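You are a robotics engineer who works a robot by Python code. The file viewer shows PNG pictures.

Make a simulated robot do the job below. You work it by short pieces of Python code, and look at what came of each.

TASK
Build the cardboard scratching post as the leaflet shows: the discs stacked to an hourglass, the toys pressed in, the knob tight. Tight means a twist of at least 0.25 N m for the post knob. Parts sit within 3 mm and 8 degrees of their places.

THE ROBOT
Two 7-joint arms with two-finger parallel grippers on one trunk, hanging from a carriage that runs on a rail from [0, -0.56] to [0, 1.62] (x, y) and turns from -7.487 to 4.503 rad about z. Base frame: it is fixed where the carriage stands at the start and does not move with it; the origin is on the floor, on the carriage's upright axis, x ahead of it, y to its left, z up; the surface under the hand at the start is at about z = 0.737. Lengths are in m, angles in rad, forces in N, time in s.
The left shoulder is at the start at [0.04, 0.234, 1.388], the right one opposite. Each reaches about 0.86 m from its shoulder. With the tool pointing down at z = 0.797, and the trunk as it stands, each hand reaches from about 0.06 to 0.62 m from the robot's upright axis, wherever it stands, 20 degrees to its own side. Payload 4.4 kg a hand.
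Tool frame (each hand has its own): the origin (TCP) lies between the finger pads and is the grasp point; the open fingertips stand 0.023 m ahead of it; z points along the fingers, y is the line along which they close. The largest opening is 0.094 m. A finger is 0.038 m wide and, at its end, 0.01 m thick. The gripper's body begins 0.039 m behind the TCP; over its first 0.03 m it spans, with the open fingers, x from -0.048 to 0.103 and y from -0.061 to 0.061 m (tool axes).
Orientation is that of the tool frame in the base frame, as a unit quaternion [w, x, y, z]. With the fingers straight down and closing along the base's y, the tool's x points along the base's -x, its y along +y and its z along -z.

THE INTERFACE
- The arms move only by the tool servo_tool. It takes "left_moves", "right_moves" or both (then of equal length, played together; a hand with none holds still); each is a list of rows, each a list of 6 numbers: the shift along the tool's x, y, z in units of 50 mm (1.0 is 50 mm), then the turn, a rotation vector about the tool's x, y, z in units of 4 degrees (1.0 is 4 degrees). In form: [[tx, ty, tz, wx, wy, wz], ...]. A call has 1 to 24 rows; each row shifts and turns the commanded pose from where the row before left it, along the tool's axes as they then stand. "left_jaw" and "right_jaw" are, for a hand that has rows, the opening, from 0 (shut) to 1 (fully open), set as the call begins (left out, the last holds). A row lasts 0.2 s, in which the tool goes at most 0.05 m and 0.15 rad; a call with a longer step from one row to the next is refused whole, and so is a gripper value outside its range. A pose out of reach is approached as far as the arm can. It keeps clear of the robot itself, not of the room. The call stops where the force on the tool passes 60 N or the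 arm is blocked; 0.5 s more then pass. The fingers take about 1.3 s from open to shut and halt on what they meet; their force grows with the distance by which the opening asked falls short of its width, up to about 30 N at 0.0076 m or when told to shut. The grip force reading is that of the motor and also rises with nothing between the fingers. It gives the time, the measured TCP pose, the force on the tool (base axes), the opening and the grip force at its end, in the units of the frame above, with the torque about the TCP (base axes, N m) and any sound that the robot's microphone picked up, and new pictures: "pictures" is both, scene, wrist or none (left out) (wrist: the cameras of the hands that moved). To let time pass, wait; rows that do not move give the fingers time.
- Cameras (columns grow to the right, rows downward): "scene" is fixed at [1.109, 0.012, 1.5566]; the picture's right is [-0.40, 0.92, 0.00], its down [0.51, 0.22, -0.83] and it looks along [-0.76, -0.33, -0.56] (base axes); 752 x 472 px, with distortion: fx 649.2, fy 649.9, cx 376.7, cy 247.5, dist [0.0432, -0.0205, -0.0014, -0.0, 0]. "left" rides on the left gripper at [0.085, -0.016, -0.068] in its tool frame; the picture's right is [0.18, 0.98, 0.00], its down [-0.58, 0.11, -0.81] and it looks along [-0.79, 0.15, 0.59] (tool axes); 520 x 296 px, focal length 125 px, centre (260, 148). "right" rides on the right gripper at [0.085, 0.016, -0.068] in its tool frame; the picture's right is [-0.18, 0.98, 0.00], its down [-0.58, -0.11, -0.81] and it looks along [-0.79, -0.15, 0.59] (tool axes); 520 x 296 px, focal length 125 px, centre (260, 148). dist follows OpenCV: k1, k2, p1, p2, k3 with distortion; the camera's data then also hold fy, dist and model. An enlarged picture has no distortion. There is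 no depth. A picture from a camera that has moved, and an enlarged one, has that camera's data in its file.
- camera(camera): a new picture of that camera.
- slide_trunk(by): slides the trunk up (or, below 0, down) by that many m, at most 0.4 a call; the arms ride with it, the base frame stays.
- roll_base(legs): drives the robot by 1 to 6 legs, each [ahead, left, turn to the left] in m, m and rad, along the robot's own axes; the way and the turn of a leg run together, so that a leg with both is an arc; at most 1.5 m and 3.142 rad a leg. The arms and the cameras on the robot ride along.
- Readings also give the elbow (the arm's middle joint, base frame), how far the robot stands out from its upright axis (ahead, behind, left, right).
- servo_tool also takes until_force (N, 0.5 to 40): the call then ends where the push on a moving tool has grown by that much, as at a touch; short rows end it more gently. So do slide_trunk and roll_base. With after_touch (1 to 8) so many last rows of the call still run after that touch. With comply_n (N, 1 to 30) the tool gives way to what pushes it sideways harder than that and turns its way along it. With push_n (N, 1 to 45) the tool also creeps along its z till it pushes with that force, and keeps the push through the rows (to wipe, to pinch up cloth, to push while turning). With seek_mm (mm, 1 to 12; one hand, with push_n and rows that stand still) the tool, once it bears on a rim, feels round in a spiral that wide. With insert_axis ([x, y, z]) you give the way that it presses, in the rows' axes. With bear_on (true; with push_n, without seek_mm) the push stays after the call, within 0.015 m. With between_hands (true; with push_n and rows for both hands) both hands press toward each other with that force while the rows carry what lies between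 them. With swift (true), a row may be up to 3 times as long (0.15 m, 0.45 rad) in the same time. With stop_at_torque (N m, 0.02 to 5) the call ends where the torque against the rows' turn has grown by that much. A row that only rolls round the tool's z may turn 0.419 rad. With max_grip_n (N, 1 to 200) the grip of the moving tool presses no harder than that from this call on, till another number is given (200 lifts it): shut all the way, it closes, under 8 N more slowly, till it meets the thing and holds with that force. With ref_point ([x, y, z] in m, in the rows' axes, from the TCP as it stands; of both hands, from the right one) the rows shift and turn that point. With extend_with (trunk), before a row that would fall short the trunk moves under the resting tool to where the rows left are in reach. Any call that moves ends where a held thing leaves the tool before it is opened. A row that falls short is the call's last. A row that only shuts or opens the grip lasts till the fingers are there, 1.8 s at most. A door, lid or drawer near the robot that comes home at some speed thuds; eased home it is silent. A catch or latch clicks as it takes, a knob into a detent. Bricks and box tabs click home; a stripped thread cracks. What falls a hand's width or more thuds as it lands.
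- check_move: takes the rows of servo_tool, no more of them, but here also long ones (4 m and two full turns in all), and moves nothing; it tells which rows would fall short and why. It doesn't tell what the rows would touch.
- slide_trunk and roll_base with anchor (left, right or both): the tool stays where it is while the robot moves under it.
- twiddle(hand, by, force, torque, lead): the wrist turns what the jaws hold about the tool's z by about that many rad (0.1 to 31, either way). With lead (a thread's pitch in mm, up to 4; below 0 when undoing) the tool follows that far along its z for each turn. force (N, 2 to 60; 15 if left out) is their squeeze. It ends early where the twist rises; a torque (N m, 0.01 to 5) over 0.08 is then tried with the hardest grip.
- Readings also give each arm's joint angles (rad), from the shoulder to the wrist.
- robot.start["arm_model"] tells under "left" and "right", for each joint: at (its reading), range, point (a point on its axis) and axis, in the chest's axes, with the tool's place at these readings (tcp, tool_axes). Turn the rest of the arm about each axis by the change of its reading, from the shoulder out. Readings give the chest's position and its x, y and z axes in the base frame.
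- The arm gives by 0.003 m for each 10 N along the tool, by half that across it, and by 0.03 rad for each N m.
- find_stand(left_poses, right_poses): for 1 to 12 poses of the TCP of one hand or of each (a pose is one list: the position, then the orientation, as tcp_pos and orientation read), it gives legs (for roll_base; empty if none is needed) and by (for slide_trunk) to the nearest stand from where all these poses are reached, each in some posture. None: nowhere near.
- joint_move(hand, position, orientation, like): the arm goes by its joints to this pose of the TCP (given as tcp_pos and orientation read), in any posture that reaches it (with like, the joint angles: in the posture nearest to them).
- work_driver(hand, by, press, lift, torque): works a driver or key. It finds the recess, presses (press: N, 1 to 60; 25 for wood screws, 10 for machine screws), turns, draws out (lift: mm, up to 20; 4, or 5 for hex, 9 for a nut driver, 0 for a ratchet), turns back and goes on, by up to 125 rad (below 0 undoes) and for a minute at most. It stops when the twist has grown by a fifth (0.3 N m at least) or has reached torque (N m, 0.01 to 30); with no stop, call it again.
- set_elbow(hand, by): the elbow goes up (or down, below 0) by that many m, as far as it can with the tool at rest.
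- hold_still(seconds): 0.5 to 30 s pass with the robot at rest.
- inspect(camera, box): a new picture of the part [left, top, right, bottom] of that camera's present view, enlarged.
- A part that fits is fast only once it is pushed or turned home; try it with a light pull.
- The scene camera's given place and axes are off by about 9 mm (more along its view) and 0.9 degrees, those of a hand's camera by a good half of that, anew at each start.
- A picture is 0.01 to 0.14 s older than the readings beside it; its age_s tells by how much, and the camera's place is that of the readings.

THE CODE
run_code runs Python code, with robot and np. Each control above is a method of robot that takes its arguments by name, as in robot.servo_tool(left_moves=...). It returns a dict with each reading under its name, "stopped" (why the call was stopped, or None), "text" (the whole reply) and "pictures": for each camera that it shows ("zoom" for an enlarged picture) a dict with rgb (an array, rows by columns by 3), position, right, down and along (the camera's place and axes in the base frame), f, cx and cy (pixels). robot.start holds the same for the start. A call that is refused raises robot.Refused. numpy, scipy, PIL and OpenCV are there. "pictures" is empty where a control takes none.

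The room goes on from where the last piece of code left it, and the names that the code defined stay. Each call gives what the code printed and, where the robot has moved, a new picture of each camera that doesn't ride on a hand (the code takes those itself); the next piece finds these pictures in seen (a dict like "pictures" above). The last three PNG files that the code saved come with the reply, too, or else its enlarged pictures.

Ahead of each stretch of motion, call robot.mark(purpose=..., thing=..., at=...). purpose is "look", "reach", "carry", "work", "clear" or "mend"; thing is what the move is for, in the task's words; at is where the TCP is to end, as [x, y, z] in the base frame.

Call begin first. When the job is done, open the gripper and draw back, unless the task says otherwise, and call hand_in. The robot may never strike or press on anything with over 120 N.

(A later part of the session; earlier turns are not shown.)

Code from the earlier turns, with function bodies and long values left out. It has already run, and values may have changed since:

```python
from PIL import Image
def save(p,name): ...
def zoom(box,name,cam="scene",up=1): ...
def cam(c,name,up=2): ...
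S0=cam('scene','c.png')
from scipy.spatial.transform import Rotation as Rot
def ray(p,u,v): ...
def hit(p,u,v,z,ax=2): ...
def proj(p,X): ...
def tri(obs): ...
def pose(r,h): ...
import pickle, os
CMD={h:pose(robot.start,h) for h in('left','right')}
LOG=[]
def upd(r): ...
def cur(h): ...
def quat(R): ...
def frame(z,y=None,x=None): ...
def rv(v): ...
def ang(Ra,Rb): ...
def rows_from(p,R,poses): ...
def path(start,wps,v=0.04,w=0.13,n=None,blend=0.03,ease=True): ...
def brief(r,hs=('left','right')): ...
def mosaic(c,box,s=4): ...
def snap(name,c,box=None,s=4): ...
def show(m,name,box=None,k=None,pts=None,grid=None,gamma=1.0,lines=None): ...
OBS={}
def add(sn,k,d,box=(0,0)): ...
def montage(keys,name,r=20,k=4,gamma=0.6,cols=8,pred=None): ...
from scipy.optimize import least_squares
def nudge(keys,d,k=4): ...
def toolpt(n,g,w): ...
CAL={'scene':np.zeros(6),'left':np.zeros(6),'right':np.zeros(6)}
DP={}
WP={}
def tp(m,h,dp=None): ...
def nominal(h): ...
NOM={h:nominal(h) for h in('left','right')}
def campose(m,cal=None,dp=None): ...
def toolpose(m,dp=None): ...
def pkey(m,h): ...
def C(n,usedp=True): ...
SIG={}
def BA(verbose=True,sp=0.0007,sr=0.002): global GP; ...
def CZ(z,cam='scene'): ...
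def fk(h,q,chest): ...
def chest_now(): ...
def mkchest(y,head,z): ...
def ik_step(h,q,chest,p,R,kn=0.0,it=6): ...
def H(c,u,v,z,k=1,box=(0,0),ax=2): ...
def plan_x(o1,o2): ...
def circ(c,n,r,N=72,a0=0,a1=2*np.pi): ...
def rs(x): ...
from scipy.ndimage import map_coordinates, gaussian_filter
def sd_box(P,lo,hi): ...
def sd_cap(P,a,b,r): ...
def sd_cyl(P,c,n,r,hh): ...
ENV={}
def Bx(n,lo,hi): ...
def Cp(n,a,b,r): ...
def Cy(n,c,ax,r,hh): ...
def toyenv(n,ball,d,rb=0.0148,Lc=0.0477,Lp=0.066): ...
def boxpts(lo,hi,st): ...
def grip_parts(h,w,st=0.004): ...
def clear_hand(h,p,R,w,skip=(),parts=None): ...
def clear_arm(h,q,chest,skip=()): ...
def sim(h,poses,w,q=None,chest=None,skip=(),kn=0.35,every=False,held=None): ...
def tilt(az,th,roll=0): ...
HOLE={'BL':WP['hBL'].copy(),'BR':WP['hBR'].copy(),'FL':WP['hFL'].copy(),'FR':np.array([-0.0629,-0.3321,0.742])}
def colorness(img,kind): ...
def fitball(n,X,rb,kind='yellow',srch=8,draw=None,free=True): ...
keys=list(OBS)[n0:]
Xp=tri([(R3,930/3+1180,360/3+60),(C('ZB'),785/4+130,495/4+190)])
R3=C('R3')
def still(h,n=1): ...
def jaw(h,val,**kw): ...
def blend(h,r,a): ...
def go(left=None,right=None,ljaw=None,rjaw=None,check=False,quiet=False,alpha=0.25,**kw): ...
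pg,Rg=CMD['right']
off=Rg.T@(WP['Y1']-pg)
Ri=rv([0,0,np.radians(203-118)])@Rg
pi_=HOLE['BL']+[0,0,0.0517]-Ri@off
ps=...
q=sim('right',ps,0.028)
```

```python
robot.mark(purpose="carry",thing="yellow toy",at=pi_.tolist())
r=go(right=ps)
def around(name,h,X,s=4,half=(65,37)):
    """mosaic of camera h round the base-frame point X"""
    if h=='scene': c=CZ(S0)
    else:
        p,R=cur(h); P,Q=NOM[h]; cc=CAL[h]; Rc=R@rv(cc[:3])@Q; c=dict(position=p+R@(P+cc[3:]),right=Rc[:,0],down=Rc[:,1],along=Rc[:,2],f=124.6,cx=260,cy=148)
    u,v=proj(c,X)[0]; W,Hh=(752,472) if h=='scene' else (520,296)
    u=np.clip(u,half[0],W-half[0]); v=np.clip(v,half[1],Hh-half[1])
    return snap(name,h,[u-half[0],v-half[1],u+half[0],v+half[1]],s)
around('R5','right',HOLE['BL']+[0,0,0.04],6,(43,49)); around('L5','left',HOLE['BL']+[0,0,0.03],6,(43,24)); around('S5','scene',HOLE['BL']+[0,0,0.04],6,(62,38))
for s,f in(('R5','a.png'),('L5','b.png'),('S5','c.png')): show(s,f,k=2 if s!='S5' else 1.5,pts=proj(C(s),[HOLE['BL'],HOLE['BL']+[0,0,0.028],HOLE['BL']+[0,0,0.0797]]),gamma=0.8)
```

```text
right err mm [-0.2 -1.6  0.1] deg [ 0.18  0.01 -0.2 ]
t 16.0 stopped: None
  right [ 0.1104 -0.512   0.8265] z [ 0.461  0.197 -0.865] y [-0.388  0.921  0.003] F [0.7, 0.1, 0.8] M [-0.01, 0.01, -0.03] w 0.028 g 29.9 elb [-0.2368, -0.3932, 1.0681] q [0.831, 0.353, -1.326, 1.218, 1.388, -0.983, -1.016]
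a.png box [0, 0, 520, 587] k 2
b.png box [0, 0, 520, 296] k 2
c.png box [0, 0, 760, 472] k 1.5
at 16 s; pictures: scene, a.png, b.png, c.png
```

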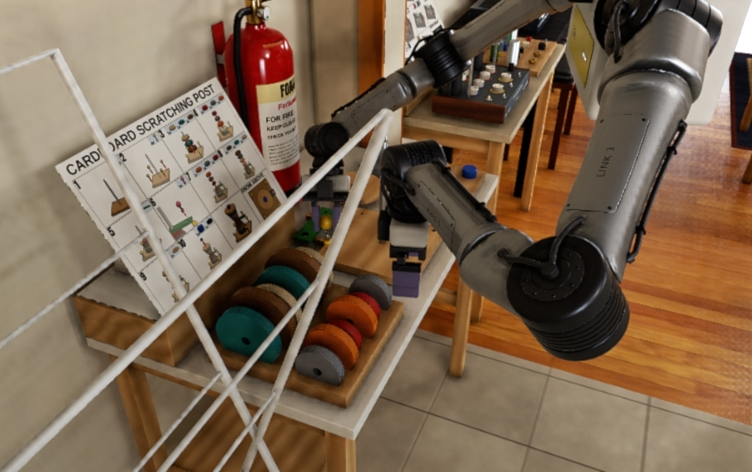

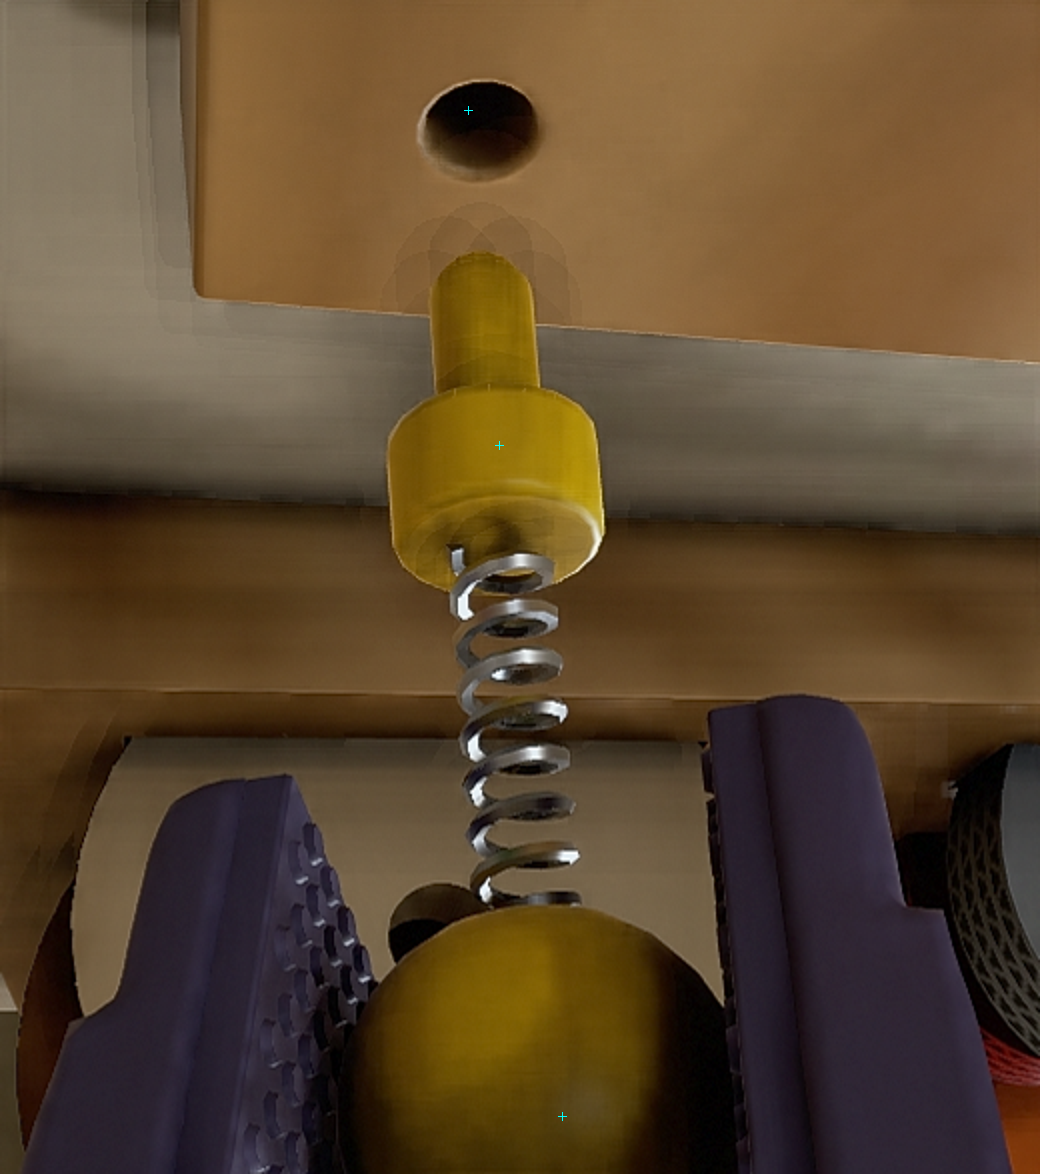

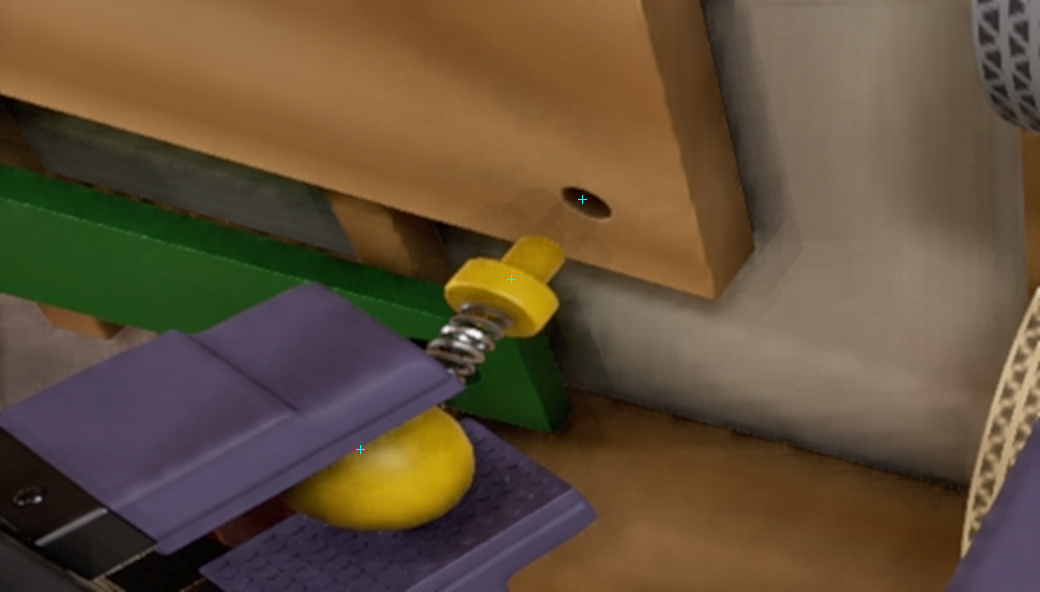

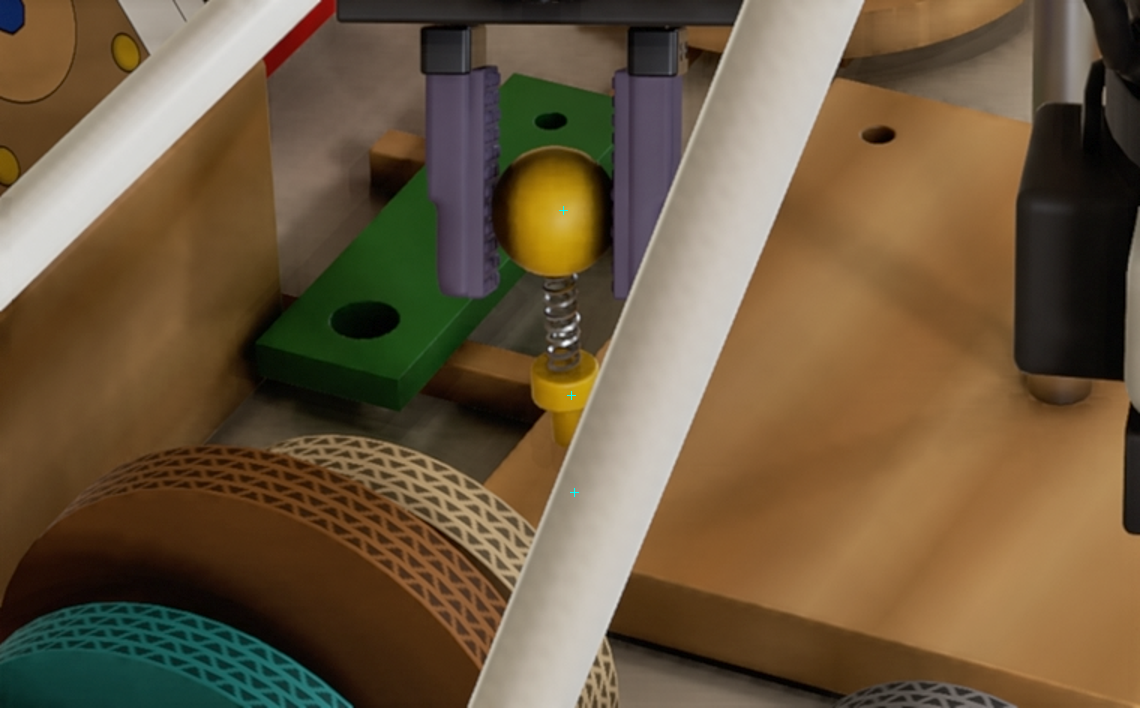

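```python
from scipy.spatial import ConvexHull
def basis(d):
    d=np.array(d,float); d/=np.linalg.norm(d); a=np.cross(d,[0.31,0.83,0.46]); a/=np.linalg.norm(a); return d,a,np.cross(d,a)
def sil(c,O,d,prof,step=3.0):
    """silhouette samples of a convex body of revolution: list of (s,r,phi), image points, outward normals"""
    d,a,b=basis(d); ph=np.linspace(0,2*np.pi,120,endpoint=False)
    L=np.array([[s,r*np.cos(t),r*np.sin(t)] for s,r in prof for t in ph]); Bm=np.stack([d,a,b]); U=proj(c,O+L@Bm); hv=ConvexHull(U).vertices
    Ls=[];Ns=[]
    for i,j in zip(hv,np.roll(hv,-1)):
        e=U[j]-U[i]; l=np.linalg.norm(e)
        if l<1e-6: continue
        n=max(1,int(l/step))
        for t in (np.arange(n)+0.5)/n: Ls.append(L[i]*(1-t)+L[j]*t); Ns.append([e[1]/l,-e[0]/l])
    return np.array(Ls),np.array(Ns)
def ballprof(r): return [(r*np.sin(t),r*np.cos(t)) for t in np.linspace(-1.5,1.5,25)]
TOY=dict(rb=0.0147,rc=0.008,s0=0.0437,s1=0.0517,rp=0.004,sp=0.0667)
def toyparts(T): return [ballprof(T['rb']),[(T['s0'],T['rc']-0.0005),(T['s0']+0.0005,T['rc']),(T['s1']-0.0005,T['rc']),(T['s1'],T['rc']-0.0005)],[(T['s1'],T['rp']),(T['sp']-0.001,T['rp']),(T['sp'],T['rp']-0.001)]]
def edges(f,U,N,srch,thr):
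    s=np.arange(-srch,srch+0.01,0.25); Pp=U[:,None]+s[None,:,None]*N[:,None]
    v=map_coordinates(f,[Pp[...,1]-0.5,Pp[...,0]-0.5],order=1,mode='nearest'); g=-np.gradient(v,0.25,axis=1)
    if thr<0: g=np.abs(g); thr=-thr
    j=g.argmax(1); E=Pp[np.arange(len(j)),j]; ok=(g.max(1)>thr)&(j>0)&(j<len(s)-1)&(E.min(1)>3)&(E[:,0]<f.shape[1]-3)&(E[:,1]<f.shape[0]-3)
    return E,ok
def fittoy(cams,B,d,T,kind='yellow',thr=0.06,freeT=(),prior=None,srch=(12,6,4,3,2),out=None):
    T=dict(T); B=np.array(B,float); d=np.array(d,float)/np.linalg.norm(d); fs=[gaussian_filter(colorness(c['rgb'],kind),0.8) for c in cams]
    for sr in srch:
        data=[]
        for c,f in zip(cams,fs):
            for k,prof in enumerate(toyparts(T)):
                L,N=sil(c,B,d,prof); U=proj(c,B+L@np.stack(basis(d))); E,ok=edges(f,U,N,sr,thr); data.append((c,k,L[ok],N[ok],E[ok]))
        _,a,b=basis(d)
        def unpack(x):
            T2=dict(T)
            for i,n in enumerate(freeT): T2[n]=T[n]+x[5+i]
            dd=d+x[3]*a/0.05+x[4]*b/0.05; return B+x[:3],dd/np.linalg.norm(dd),T2
        def rs(x):
            B2,d2,T2=unpack(x); Bm=np.stack(basis(d2)); o=[]
            for c,k,L,N,E in data:
                if len(L)==0: continue
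                L=L.copy()
                if k==0: L*=T2['rb']/T['rb']
                if k==1: L[:,1:]*=T2['rc']/T['rc']; L[:,0]=np.interp(L[:,0],[T['s0'],T['s1']],[T2['s0'],T2['s1']])
                if k==2: L[:,1:]*=T2['rp']/T['rp']; L[:,0]=np.interp(L[:,0],[T['s1'],T['sp']],[T2['s1'],T2['sp']])
                o.append(((proj(c,B2+L@Bm)-E)*N).sum(1))
            if prior is not None: o.append(np.atleast_1d(prior(B2,d2)))
            o.append(x*30)
            return np.concatenate(o)
        ff=least_squares(rs,np.zeros(5+len(freeT)),loss='soft_l1' if sr>4 else 'cauchy',f_scale=0.7,x_scale=0.001); B,d,T=unpack(ff.x)
    print('B',B,'d',d,'tip',B+d*T['sp'],'n',[len(x[2]) for x in data],'med',np.median(np.abs(ff.fun)).round(2),{n:round(T[n]*1000,2) for n in freeT})
    if out:
        ims=[]
        for c in cams:
            Us=[proj(c,B+sil(c,B,d,p)[0]@np.stack(basis(d))) for p in toyparts(T)]; A_=np.vstack(Us); lo=np.maximum(A_.min(0)-60,0); hi=np.minimum(A_.max(0)+60,c['rgb'].shape[1::-1])
            kk=min(800/(hi[1]-lo[1]),(1400/len(cams))/(hi[0]-lo[0])); show(c,'tmp.png',[*lo,*hi],k=kk,lines=[np.vstack([u,u[:1]]) for u in Us],gamma=0.8); ims.append(Image.open('tmp.png').copy())
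        o=Image.new('RGB',(sum(i.width for i in ims),max(i.height for i in ims))); x=0
        for i in ims: o.paste(i,(x,0)); x+=i.width
        os.remove('tmp.png'); o.save(out)
    return B,d,T
def fithole(c,X,r=0.0047,srch=(25,8,4),freer=False):
    """image-plane fit of a level round hole; returns its apparent place at the height of X"""
    f=gaussian_filter(-np.log(c['rgb'].astype(np.float32).sum(2)+30),1.0); X=np.array(X,float)
    g=gaussian_filter(f,3); U=proj(c,X)[0]; R_=int(srch[0]); y0,x0=int(U[1])-R_,int(U[0])-R_
    for sr in srch:
        L,N=sil(c,X,[0,0,1],[(0,r)],step=1.5); Bm=np.stack(basis([0,0,1])); E,ok=edges(f,proj(c,X+L@Bm),N,sr,0.02)
        ff=least_squares(lambda x:((proj(c,X+[x[0],x[1],0]+L[ok]@Bm*(1+x[2]/r))-E[ok])*N[ok]).sum(1),np.zeros(3),loss='soft_l1',f_scale=0.7,x_scale=0.001); X=X+[ff.x[0],ff.x[1],0]; r+=ff.x[2]
    return X,r
def shifted(c,v): c=dict(c); c['position']=c['position']+v; return c
def H2(sn,u,v,z,k=1,box=(0,0)): return H(C(sn),u,v,z,k,box)
hR=H2('R5',478.5,131,HOLE['BL'][2],2); hL=H2('L5',586.5,203,HOLE['BL'][2],2); print(hR-HOLE['BL'],hL-HOLE['BL'],fithole(C('R5'),hR,srch=(4,3)),fithole(C('L5'),hL,srch=(3,2)))
cR=shifted(C('R5'),HOLE['BL']-hR); cL=shifted(C('L5'),HOLE['BL']-hL)
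B,d,T=fittoy([cR,cL],HOLE['BL']+[0,-0.0015,0.0797],[0,0,-1],TOY,freeT=('rb','rc','s0','s1','rp','sp'),out='a.png')
print('tip - hole',(B+d*T['sp']-HOLE['BL'])*1000)
```

```text
[0.0019 0.0012 0.    ] [ 0.0006 -0.0009  0.    ] (array([ 0.1141, -0.5077,  0.7421]), np.float64(0.004284197741159045)) (array([ 0.1134, -0.5098,  0.7421]), np.float64(0.004189686133945119))
B [ 0.1127 -0.511   0.8212] d [-0.0301  0.0054 -0.9995] tip [ 0.1108 -0.5106  0.7564] n [79, 107, 88, 85, 56, 75] med 0.32 {'rb': np.float64(14.92), 'rc': np.float64(7.76), 's0': np.float64(43.27), 's1': np.float64(51.56), 'rp': np.float64(3.78), 'sp': np.float64(64.81)}
tmp.png box [109, 66, 434, 587] k 1.5367
tmp.png box [69, 57, 340, 296] k 2.5771
tip - hole [-1.9084 -1.6334 14.2723]
at 16 s; pictures: a.png
```

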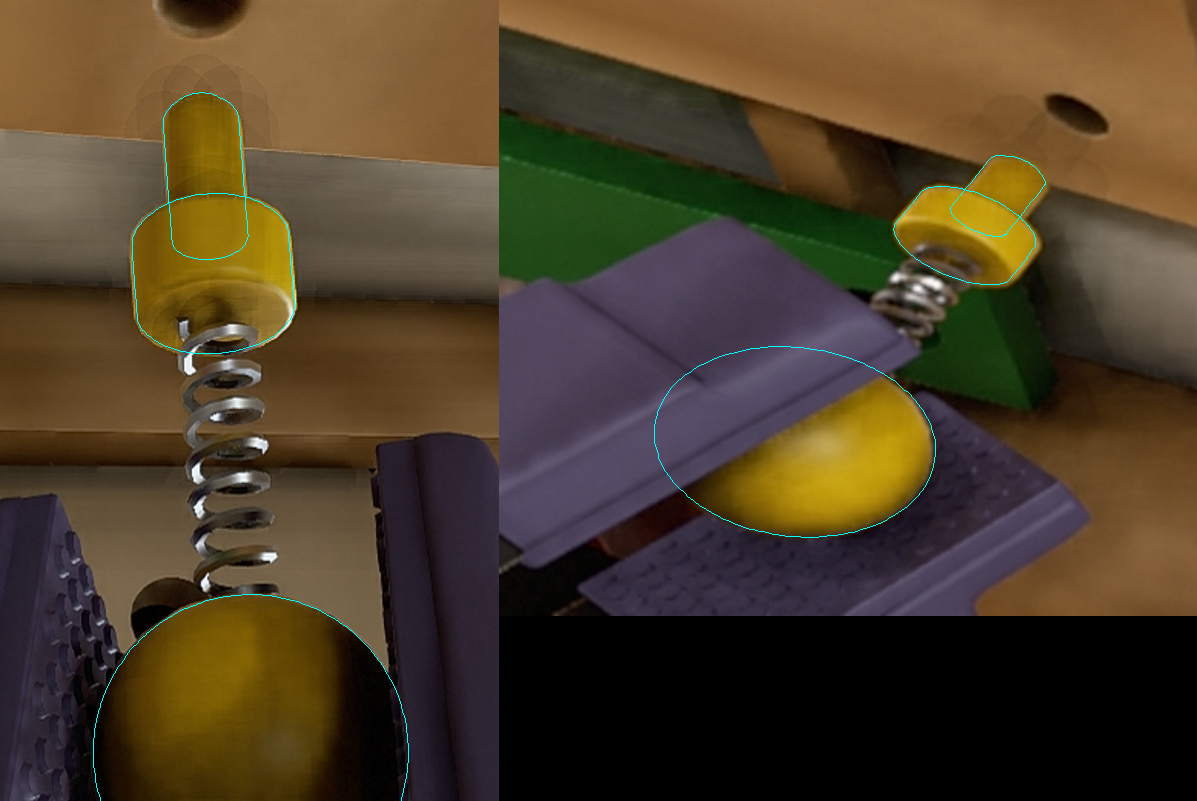

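```python
TOY=dict(T)
def align_rot(d,to=(0,0,-1)):
    ax=np.cross(d,to); s=np.linalg.norm(ax); return rv(ax/max(s,1e-9)*np.arctan2(s,np.dot(d,to)))
def corrected(h,tip,d,target,to=(0,0,-1)):
    """commanded pose that brings the held thing's point tip to target and its axis d to 'to'"""
    p,R=CMD[h]; Q=align_rot(d,to); return (np.array(target)+Q@(p-tip),Q@R)
tip=B+d*TOY['sp']; tg=corrected('right',tip,d,HOLE['BL']+[0,0,0.002])
r=go(right=path(CMD['right'],[tg],n=2,ease=False))
around('R6','right',HOLE['BL']+[0,0,0.03],6,(43,49)); around('L6','left',HOLE['BL']+[0,0,0.03],6,(43,24))
show('R6','a.png',k=1.6,gamma=0.8,pts=proj(C('R6'),[HOLE['BL']])); show('L6','b.png',k=2,gamma=0.8,pts=proj(C('L6'),[HOLE['BL']]))
```

```text
right err mm [-0.1 -0.1 -1.4] deg [ 0.1  -0.04 -0.21]
t 17.0 stopped: None
  right [ 0.1103 -0.5089  0.8127] z [ 0.487  0.192 -0.852] y [-0.387  0.922 -0.014] F [0.3, 0.0, 0.3] M [-0.03, -0.01, -0.02] w 0.028 g 30.3 elb [-0.2344, -0.3848, 1.0611] q [0.803, 0.347, -1.312, 1.19, 1.4, -0.946, -1.068]
a.png box [0, 0, 520, 587] k 1.6
b.png box [0, 0, 520, 296] k 2
at 17 s; pictures: scene, a.png, b.png
```

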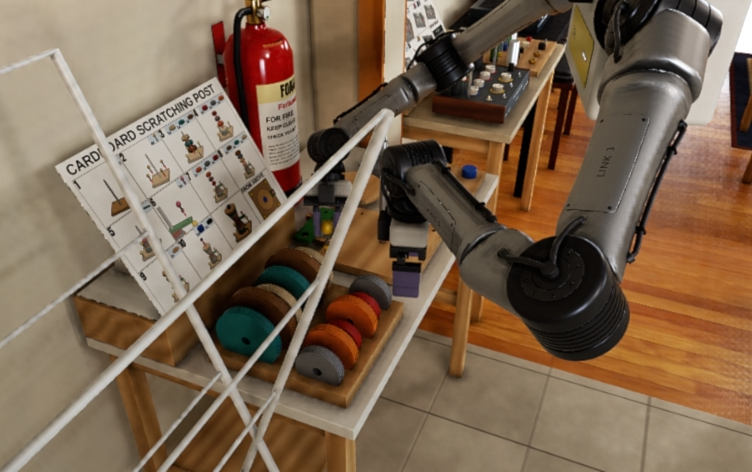

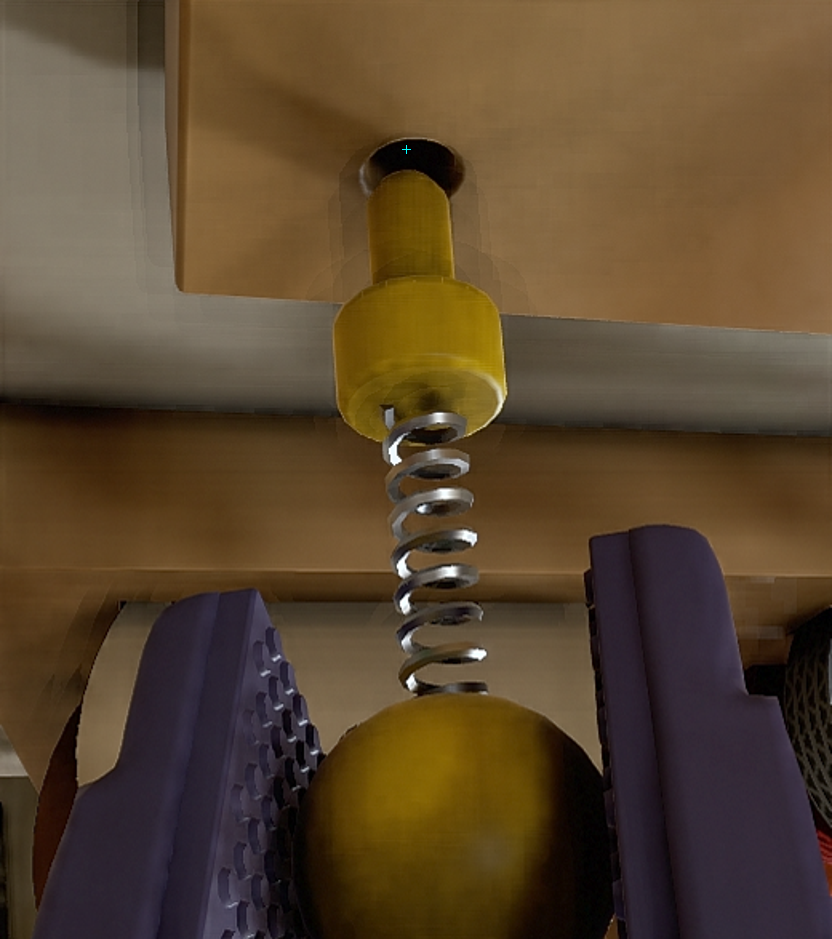

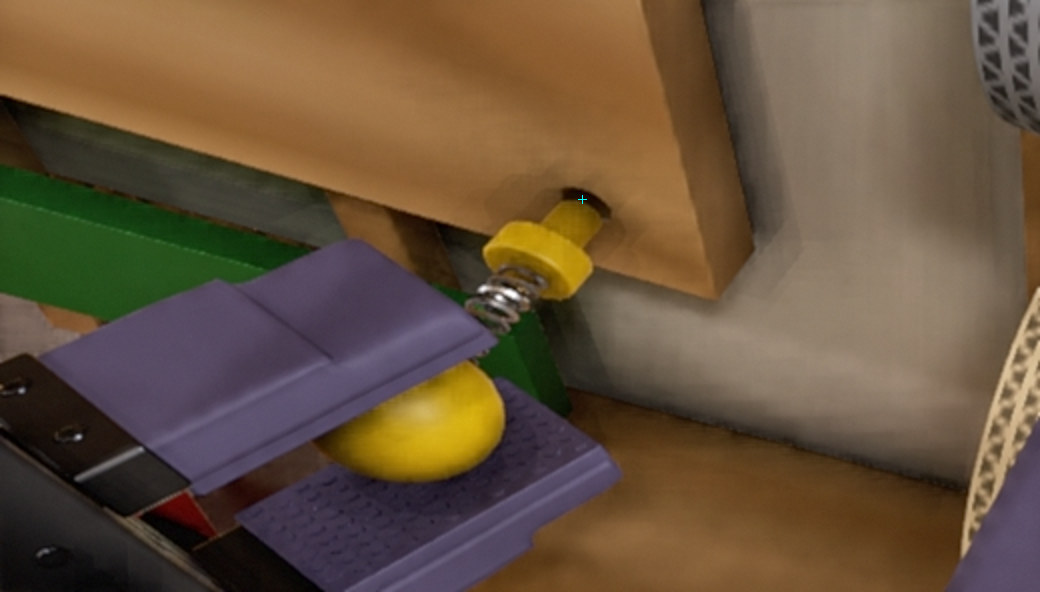

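```python
hR=H2('R6',412.5,179,HOLE['BL'][2],1.6); cR=shifted(C('R6'),HOLE['BL']-hR); cL=shifted(C('L6'),HOLE['BL']-hL)
B,d,_=fittoy([cR,cL],HOLE['BL']+[0,0,0.002+TOY['sp']],[0,0,-1],TOY)
e=B+d*TOY['sp']-HOLE['BL']; print(e*1000)
if np.linalg.norm(e[:2])<0.001:
    p,R=CMD['right']; p0=p-[e[0],e[1],0]
    robot.mark(purpose="work",thing="yellow toy",at=(p0-[0,0,0.015]).tolist())
    r=go(right=[(p0-[0,0,z],R) for z in(0.001,0.004,0.008,0.012,0.015,0.018,0.020,0.022,0.024)],until_force=20)
    print('sank',(p-cur('right')[0])*1000)
    around('R7','right',HOLE['BL']+[0,0,0.025],6,(43,49)); around('L7','left',HOLE['BL']+[0,0,0.03],6,(43,24))
    show('R7','a.png',k=1.6,gamma=0.8); show('L7','b.png',k=2,gamma=0.8)
```

```text
B [ 0.112  -0.5101  0.8086] d [ 0.0035  0.0042 -1.    ] tip [ 0.1123 -0.5098  0.7438] n [83, 115, 94, 81, 62, 78] med 0.44 {}
[-0.4397 -0.8619  1.6912]
right err mm [0.4 0.2 8.8] deg [ 0.1  -0.14 -0.16]
t 19.6 stopped: stopped in row 9 (right hand): the force on the tool changed by as much as was asked; the commanded pose now lies on the row's line, as far along as the tool got
  right [ 0.1112 -0.5077  0.7986] z [ 0.489  0.192 -0.851] y [-0.387  0.922 -0.015] F [0.8, -0.4, 0.1] M [0.02, -0.04, 0.01] w 0.028 g 29.8 elb [-0.2274, -0.3843, 1.0547] q [0.785, 0.325, -1.306, 1.14, 1.405, -0.93, -1.11]
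['heard: snap', "stopped in row 9 (right hand): the force on the tool changed by as much as was asked; the commanded pose now lies on the row's line, as far along as the tool got"]
sank [-0.8587 -1.1106 15.1556]
a.png box [0, 0, 520, 588] k 1.6
b.png box [0, 0, 520, 296] k 2
at 20 s; pictures: scene, a.png, b.png
```

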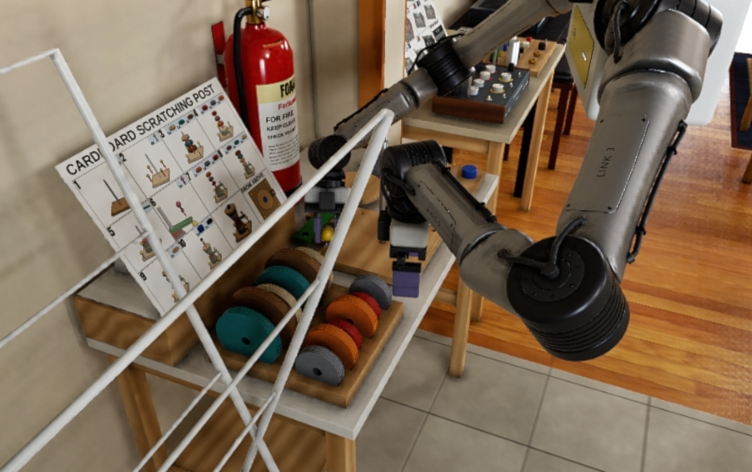

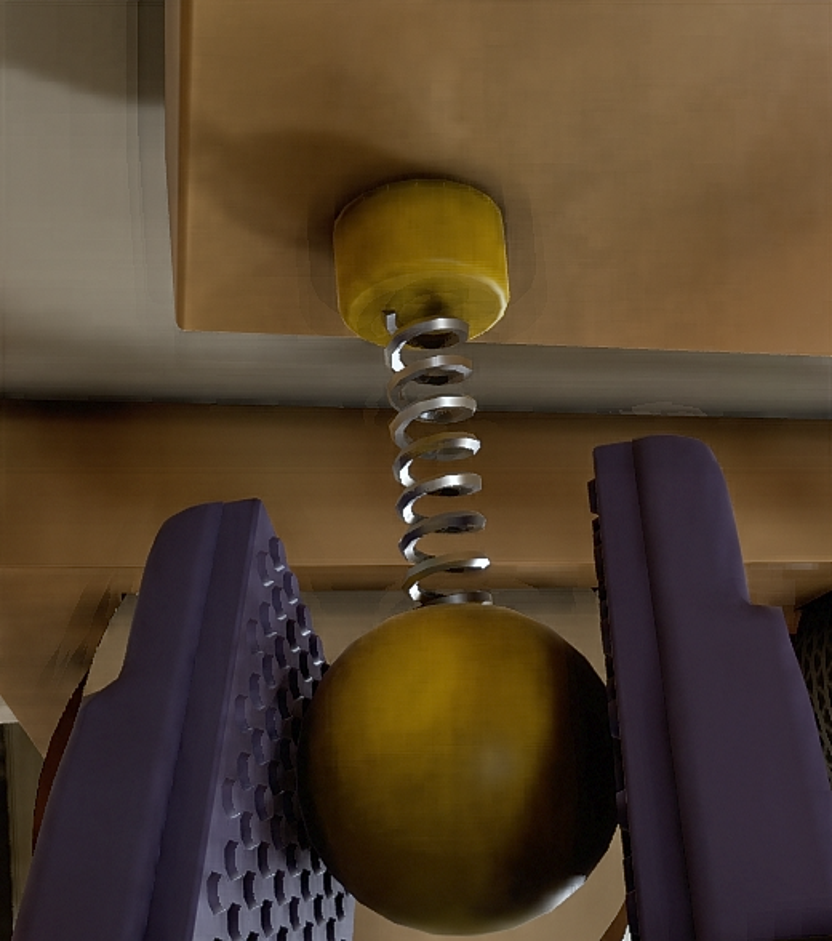

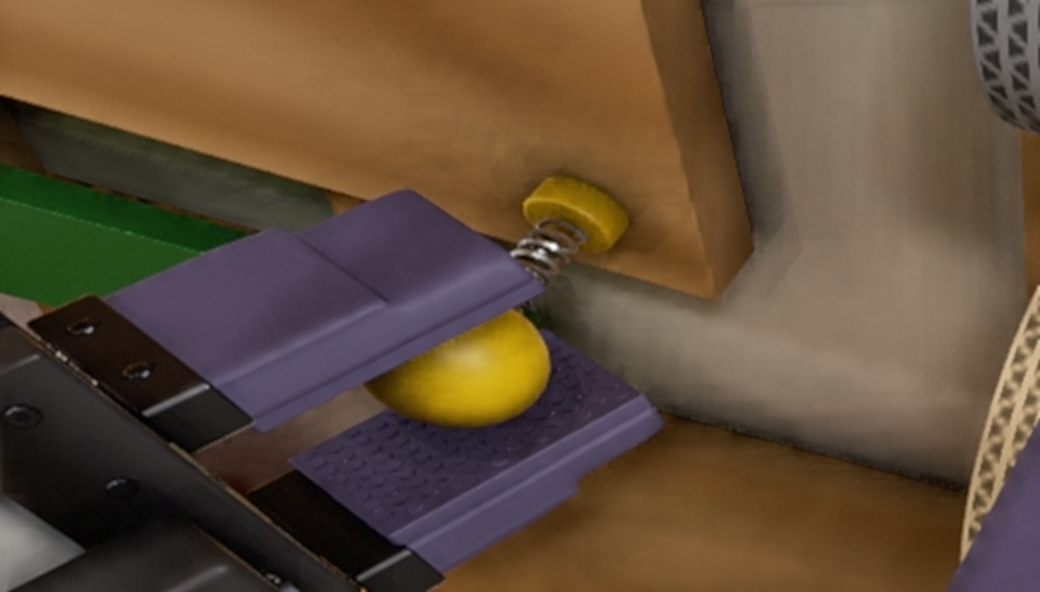

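```python
p,R=CMD['right']
r=go(right=[(p+[0,0,z],R) for z in(0.001,0.002,0.003)],until_force=3)
print('rose',(cur('right')[0]-p)*1000)
around('L8','left',HOLE['BL']+[0,0,0.03],6,(43,24)); show('L8','b.png',k=2,gamma=0.8)
```

```text
right err mm [-0.1  0.  -3. ] deg [0. 0. 0.]
t 20.6 stopped: stopped in row 3 (right hand): the force on the tool changed by as much as was asked; the commanded pose now lies on the row's line, as far along as the tool got
  right [ 0.1111 -0.5077  0.7986] z [ 0.489  0.192 -0.851] y [-0.387  0.922 -0.015] F [1.8, 0.2, -0.4] M [0.02, -0.04, 0.02] w 0.028 g 29.9 elb [-0.2274, -0.3843, 1.0547] q [0.784, 0.325, -1.306, 1.14, 1.405, -0.93, -1.112]
["stopped in row 3 (right hand): the force on the tool changed by as much as was asked; the commanded pose now lies on the row's line, as far along as the tool got"]
rose [-0.1  0.   0. ]
b.png box [0, 0, 520, 296] k 2
at 21 s; pictures: scene, b.png
```

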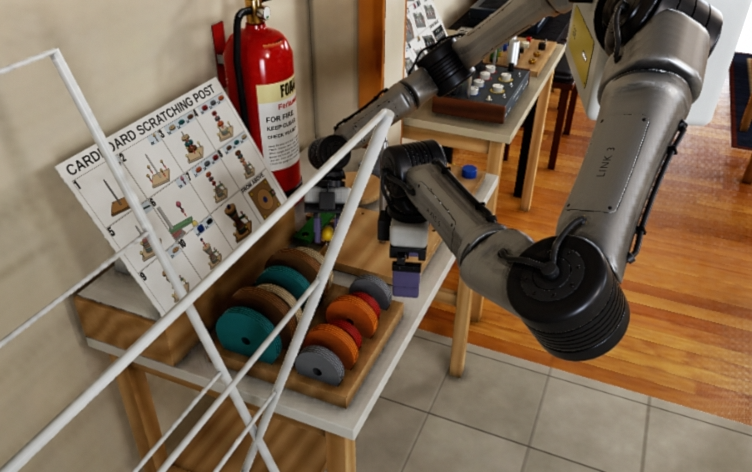

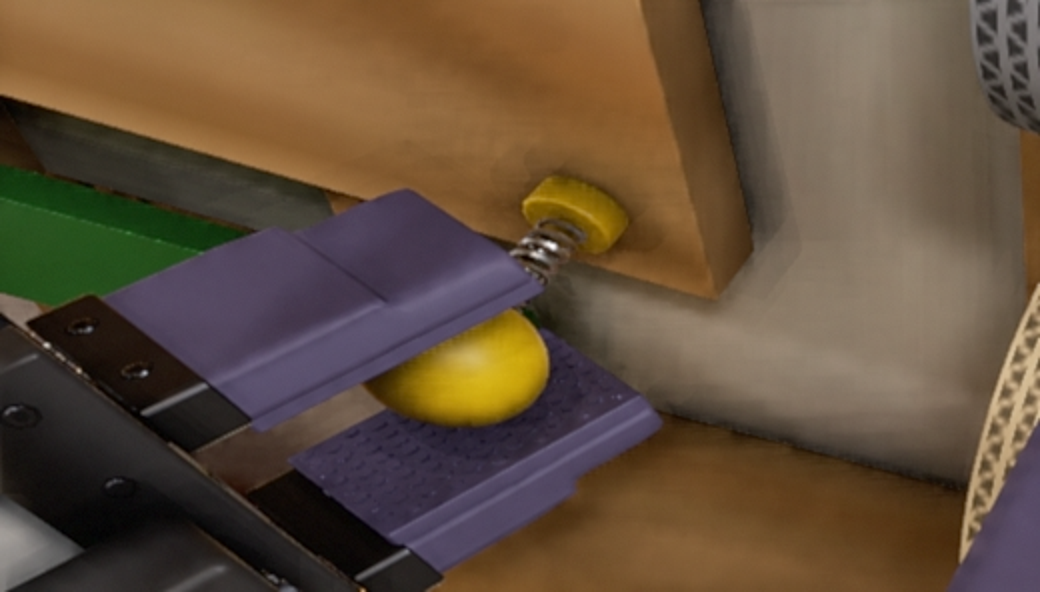

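```python
toyenv('TBL',HOLE['BL']+[0,0,0.0516],[0,0,-1])
TP={}
for n,d0,cs,f in(('Y3',[-0.539,-0.681,-0.494],['R2','R3','ZA'],'a.png'),('Y2',[-0.08,0.99,-0.14],['R2','R3','ZB'],'b.png'),('Y4',[0.06,0.99,-0.14],['R2','R3','ZA'],'c.png')):
    B,d,_=fittoy([C(s) for s in cs],WP[n],d0,TOY,srch=(6,4,3,2),out=f); TP[n]=(B,d); toyenv(n,B,d,Lp=0.0648)
```

```text
B [-0.2891 -0.4353  0.7527] d [-0.5425 -0.6828 -0.4893] tip [-0.3243 -0.4795  0.721 ] n [136, 98, 98, 126, 91, 65, 81, 82, 53] med 0.46 {}
tmp.png box [762, 44, 940, 263] k 2.6198
tmp.png box [700, 199, 967, 419] k 1.7499
tmp.png box [102, 133, 334, 323] k 2.0059
B [-0.1246 -0.4275  0.7336] d [-0.0729  0.9871 -0.1428] tip [-0.1294 -0.3635  0.7243] n [154, 66, 57, 79, 45, 42, 106, 97, 11] med 0.77 {}
tmp.png box [1028, 0, 1194, 234] k 2.8101
tmp.png box [1159, 82, 1452, 408] k 1.5932
tmp.png box [78, 149, 392, 364] k 1.4853
B [-0.4109 -0.4408  0.7323] d [ 0.1616  0.9774 -0.1366] tip [-0.4004 -0.3774  0.7234] n [142, 40, 0, 109, 13, 0, 101, 40, 0] med 0.39 {}
tmp.png box [573, 0, 760, 206] k 2.4936
tmp.png box [48, 0, 534, 320] k 0.9599
tmp.png box [223, 55, 504, 269] k 1.6611
at 21 s; pictures: a.png, b.png, c.png
```

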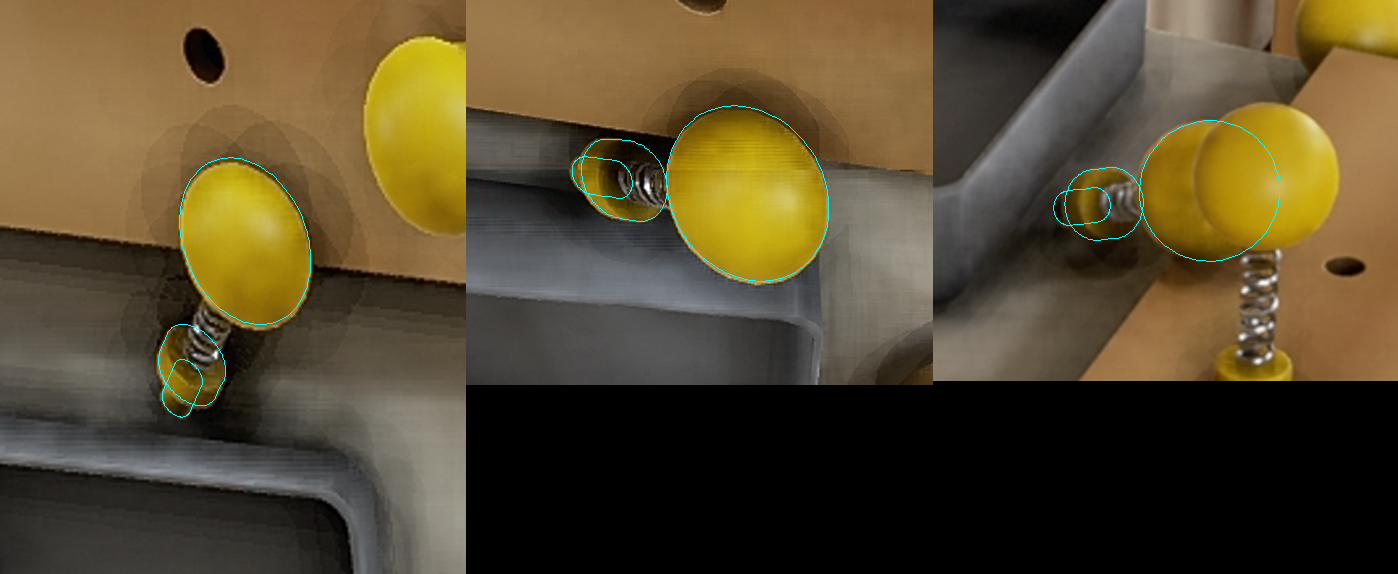

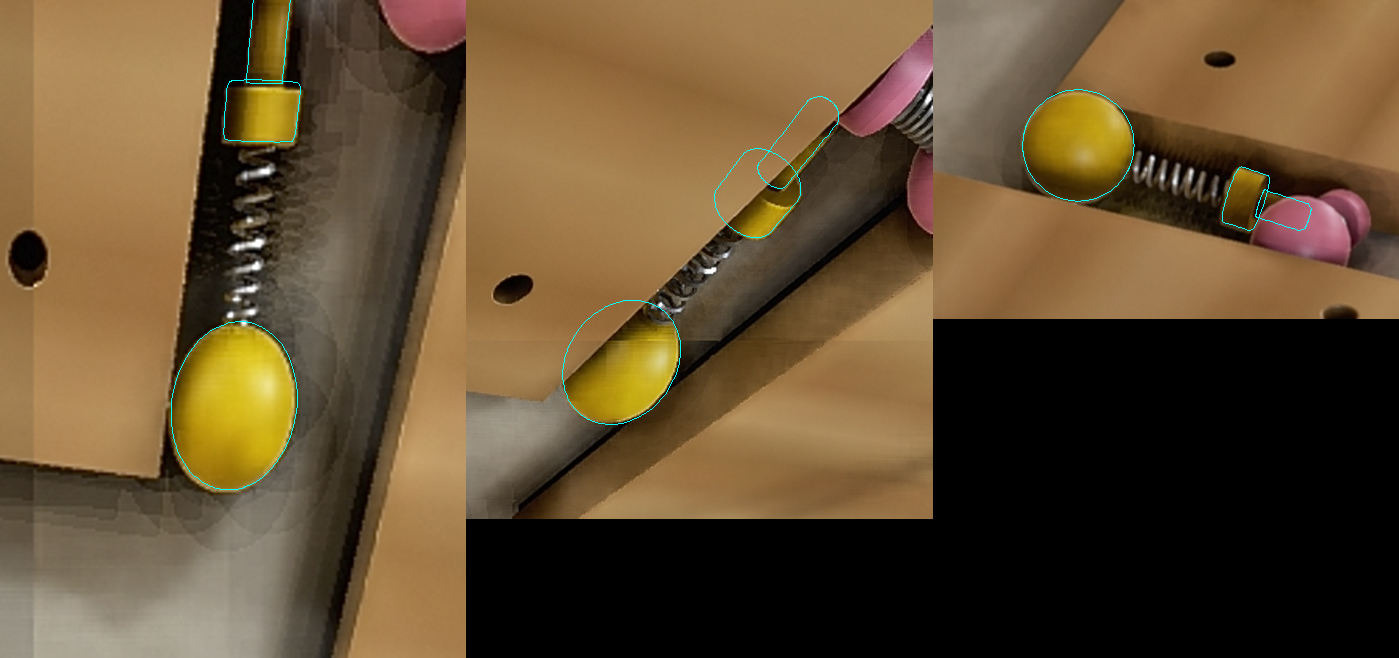

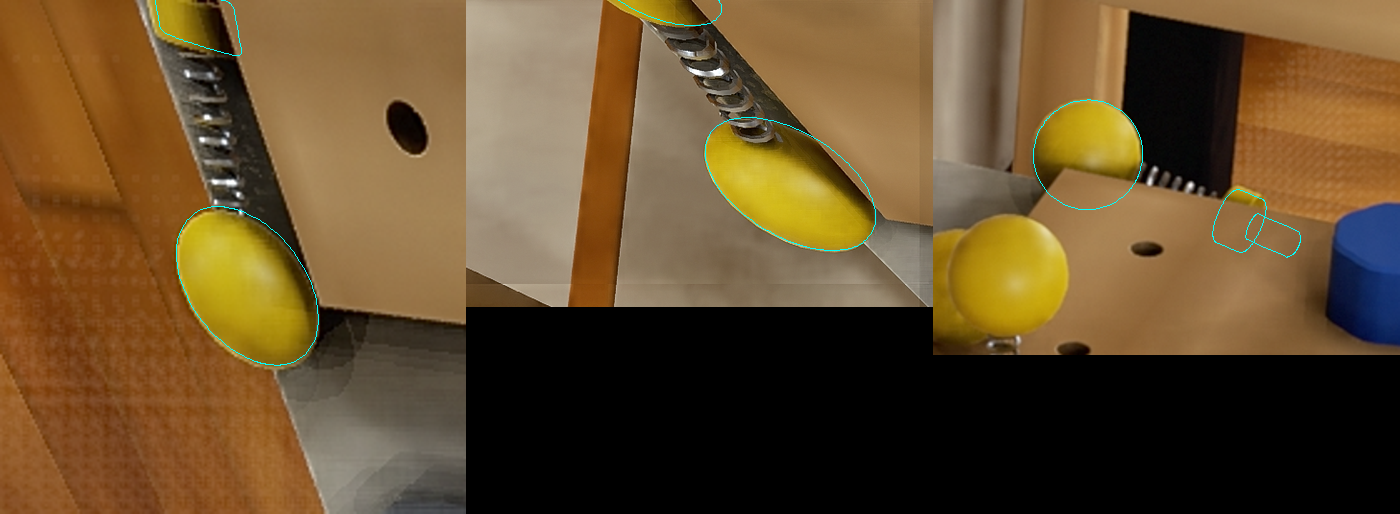

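```python
Bx('pboard',[-0.3915,-0.4405,0.717],[-0.140,-0.30,0.7375])
B3,d3=TP['Y3']; az=np.degrees(np.arctan2(-d3[1],-d3[0])); print(az)
Rg=tilt(az,28,180); off=np.array([-0.008,0,0.0135]); pg=B3-Rg@off
print(pg,[(round(a*1000,1),b,c) for a,b,c in clear_hand('right',pg,Rg,0.042)[:4]], Rg.T@d3)
p,R=CMD['right']
out=(p-R[:,2]*0.035+[0,0,0.02],R)
pre=(pg-Rg[:,2]*0.03+[0,0,0.015],Rg)
ps=[(p,R)]*2+path((p,R),[out,([-0.08,-0.53,0.86],tilt(215,15)),(pre[0]+[0.03,-0.01,0.03],tilt(az,15,180)),pre],blend=0.02)
q=sim('right',ps,0.045); q=sim('right',path(pre,[(pg,Rg)]),0.042,q=q)
Ri=align_rot(d3)@Rg; print(Ri[:,2]); Ri=rv([0,0,np.radians(-15)])@Ri; pi_=HOLE['BR']+[0,0,0.0516]-Ri@off
ps2=path((pg,Rg),[(pg+[0.005,0.005,0.05],Rg),(pi_+[-0.05,0,0.06],Ri),(pi_+[0,0,0.025],Ri)],blend=0.025)
q=sim('right',ps2,0.028,q=q,skip=['Y3']); sim('right',[(pi_,Ri)],0.028,q=q,skip=['Y3']); go(right=ps,check=True)
```

```text
51.528594795705914
[-0.2896 -0.4358  0.7684] [(1.7, 'f+', 'pboard'), (4.1, 'f-', 'pboard'), (6.2, 'f+', 'Y3'), (6.2, 'f-', 'Y3')] [ 0.5403 -0.      0.8415]
right 16 rows; ikerr 0.0000 maxdq 0.17 lim 0.52 q [ 0.52  1.1  -1.47  1.96  0.28 -1.3  -0.93] elb [-0.491 -0.289  1.139] [(6.1, 'f-', 'TBL', 0), (9.5, 'f+', 'TBL', 0), (25.8, 'f-', 'Y3', 15), (25.8, 'f+', 'Y3', 15), (26.6, 'f+', 'base', 0), (27.4, 'f-', 'base', 0), (28.9, 'body', 'TBL', 0)]
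right 2 rows; ikerr 0.0000 maxdq 0.08 lim 0.63 q [ 0.48  1.04 -1.45  1.81  0.25 -1.2  -0.94] elb [-0.479 -0.287  1.118] [(1.7, 'f+', 'pboard', 1), (4.1, 'f-', 'pboard', 1), (6.2, 'f+', 'Y3', 1), (6.2, 'f-', 'Y3', 1), (10.8, 'f-', 'tray', 1), (22.2, 'f+', 'table', 1), (22.2, 'f-', 'table', 1)]
[ 0.3361  0.423  -0.8415]
right 13 rows; ikerr 0.0000 maxdq 0.16 lim 0.56 q [ 0.67  0.69 -1.11  1.35  1.55 -1.19 -1.54] elb [-0.364 -0.356  1.077] [(23.8, 'f+', 'pboard', 0), (23.8, 'f-', 'pboard', 0), (32.4, 'f-', 'tray', 0), (44.3, 'f+', 'table', 0), (44.3, 'f-', 'table', 0), (48.3, 'f+', 'tray', 0), (53.9, 'f-', 'base', 12)]
right 1 rows; ikerr 0.0000 maxdq 0.08 lim 0.84 q [ 0.64  0.65 -1.11  1.27  1.54 -1.17 -1.59] elb [-0.353 -0.352  1.066] [(28.9, 'f-', 'base', 0), (28.9, 'f+', 'base', 0), (45.7, 'cam', 'plate', 0), (46.1, 'f-', 'green', 0), (49.2, 'f+', 'plate', 0), (51.1, 'f-', 'plate', 0), (53.9, 'f+', 'table', 0)]
every row is in reach
at 21 s; pictures: scene
```

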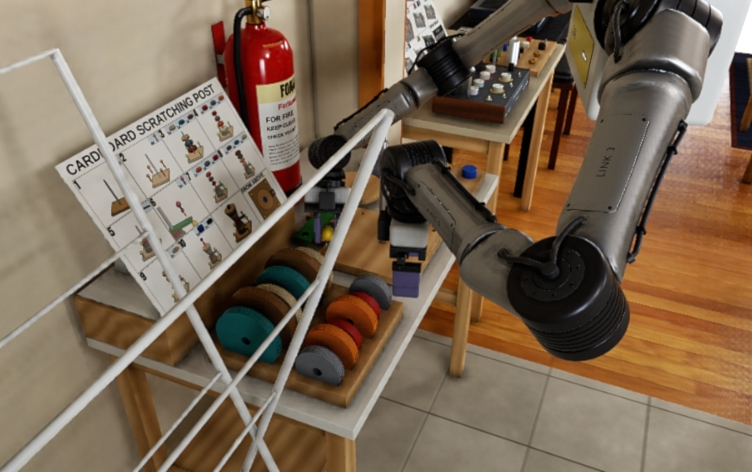

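```python
robot.mark(purpose="clear",thing="yellow toy",at=out[0].tolist())
r=jaw('right',0.46)
robot.mark(purpose="reach",thing="yellow toy",at=pg.tolist())
r=go(right=ps[2:])
snap('R9','right',[0,0,520,222]); 
c=C('R9'); show('R9','a.png',pts=proj(c,[B3,WP['pb1'],WP['pb2'],WP['Y4'],[-0.3915,-0.4405,0.7375]]))
B,d,_=fittoy([c],B3,d3,TOY,out='b.png')
```

```text
t 21.4 stopped: None
  right [ 0.1111 -0.51    0.7986] z [ 0.489  0.192 -0.851] y [-0.387  0.922 -0.015] F [0.1, 0.3, 0.5] M [0.0, -0.01, -0.02] w 0.0431 g 0.0 elb [-0.2301, -0.3795, 1.0556] q [0.784, 0.326, -1.304, 1.14, 1.405, -0.93, -1.114]
right err mm [-2.9 -2.7  1.1] deg [-0.02 -0.09  0.2 ]
t 24.7 stopped: None
  right [-0.2837 -0.4275  0.811 ] z [-0.289 -0.369 -0.883] y [-0.785  0.619 -0.001] F [-0.4, 0.3, 0.0] M [-0.02, -0.03, 0.03] w 0.0431 g 0.0 elb [-0.4864, -0.3099, 1.1539] q [0.67, 1.105, -1.644, 1.967, 0.304, -1.271, -0.862]
a.png box [0, 0, 2080, 888] k 0.6731
B [-0.2871 -0.4348  0.7584] d [-0.5308 -0.6551 -0.5376] tip [-0.3215 -0.4773  0.7236] n [171, 94, 75] med 0.33 {}
tmp.png box [941, 213, 1162, 592] k 2.1138
at 25 s; pictures: scene, a.png, b.png
```

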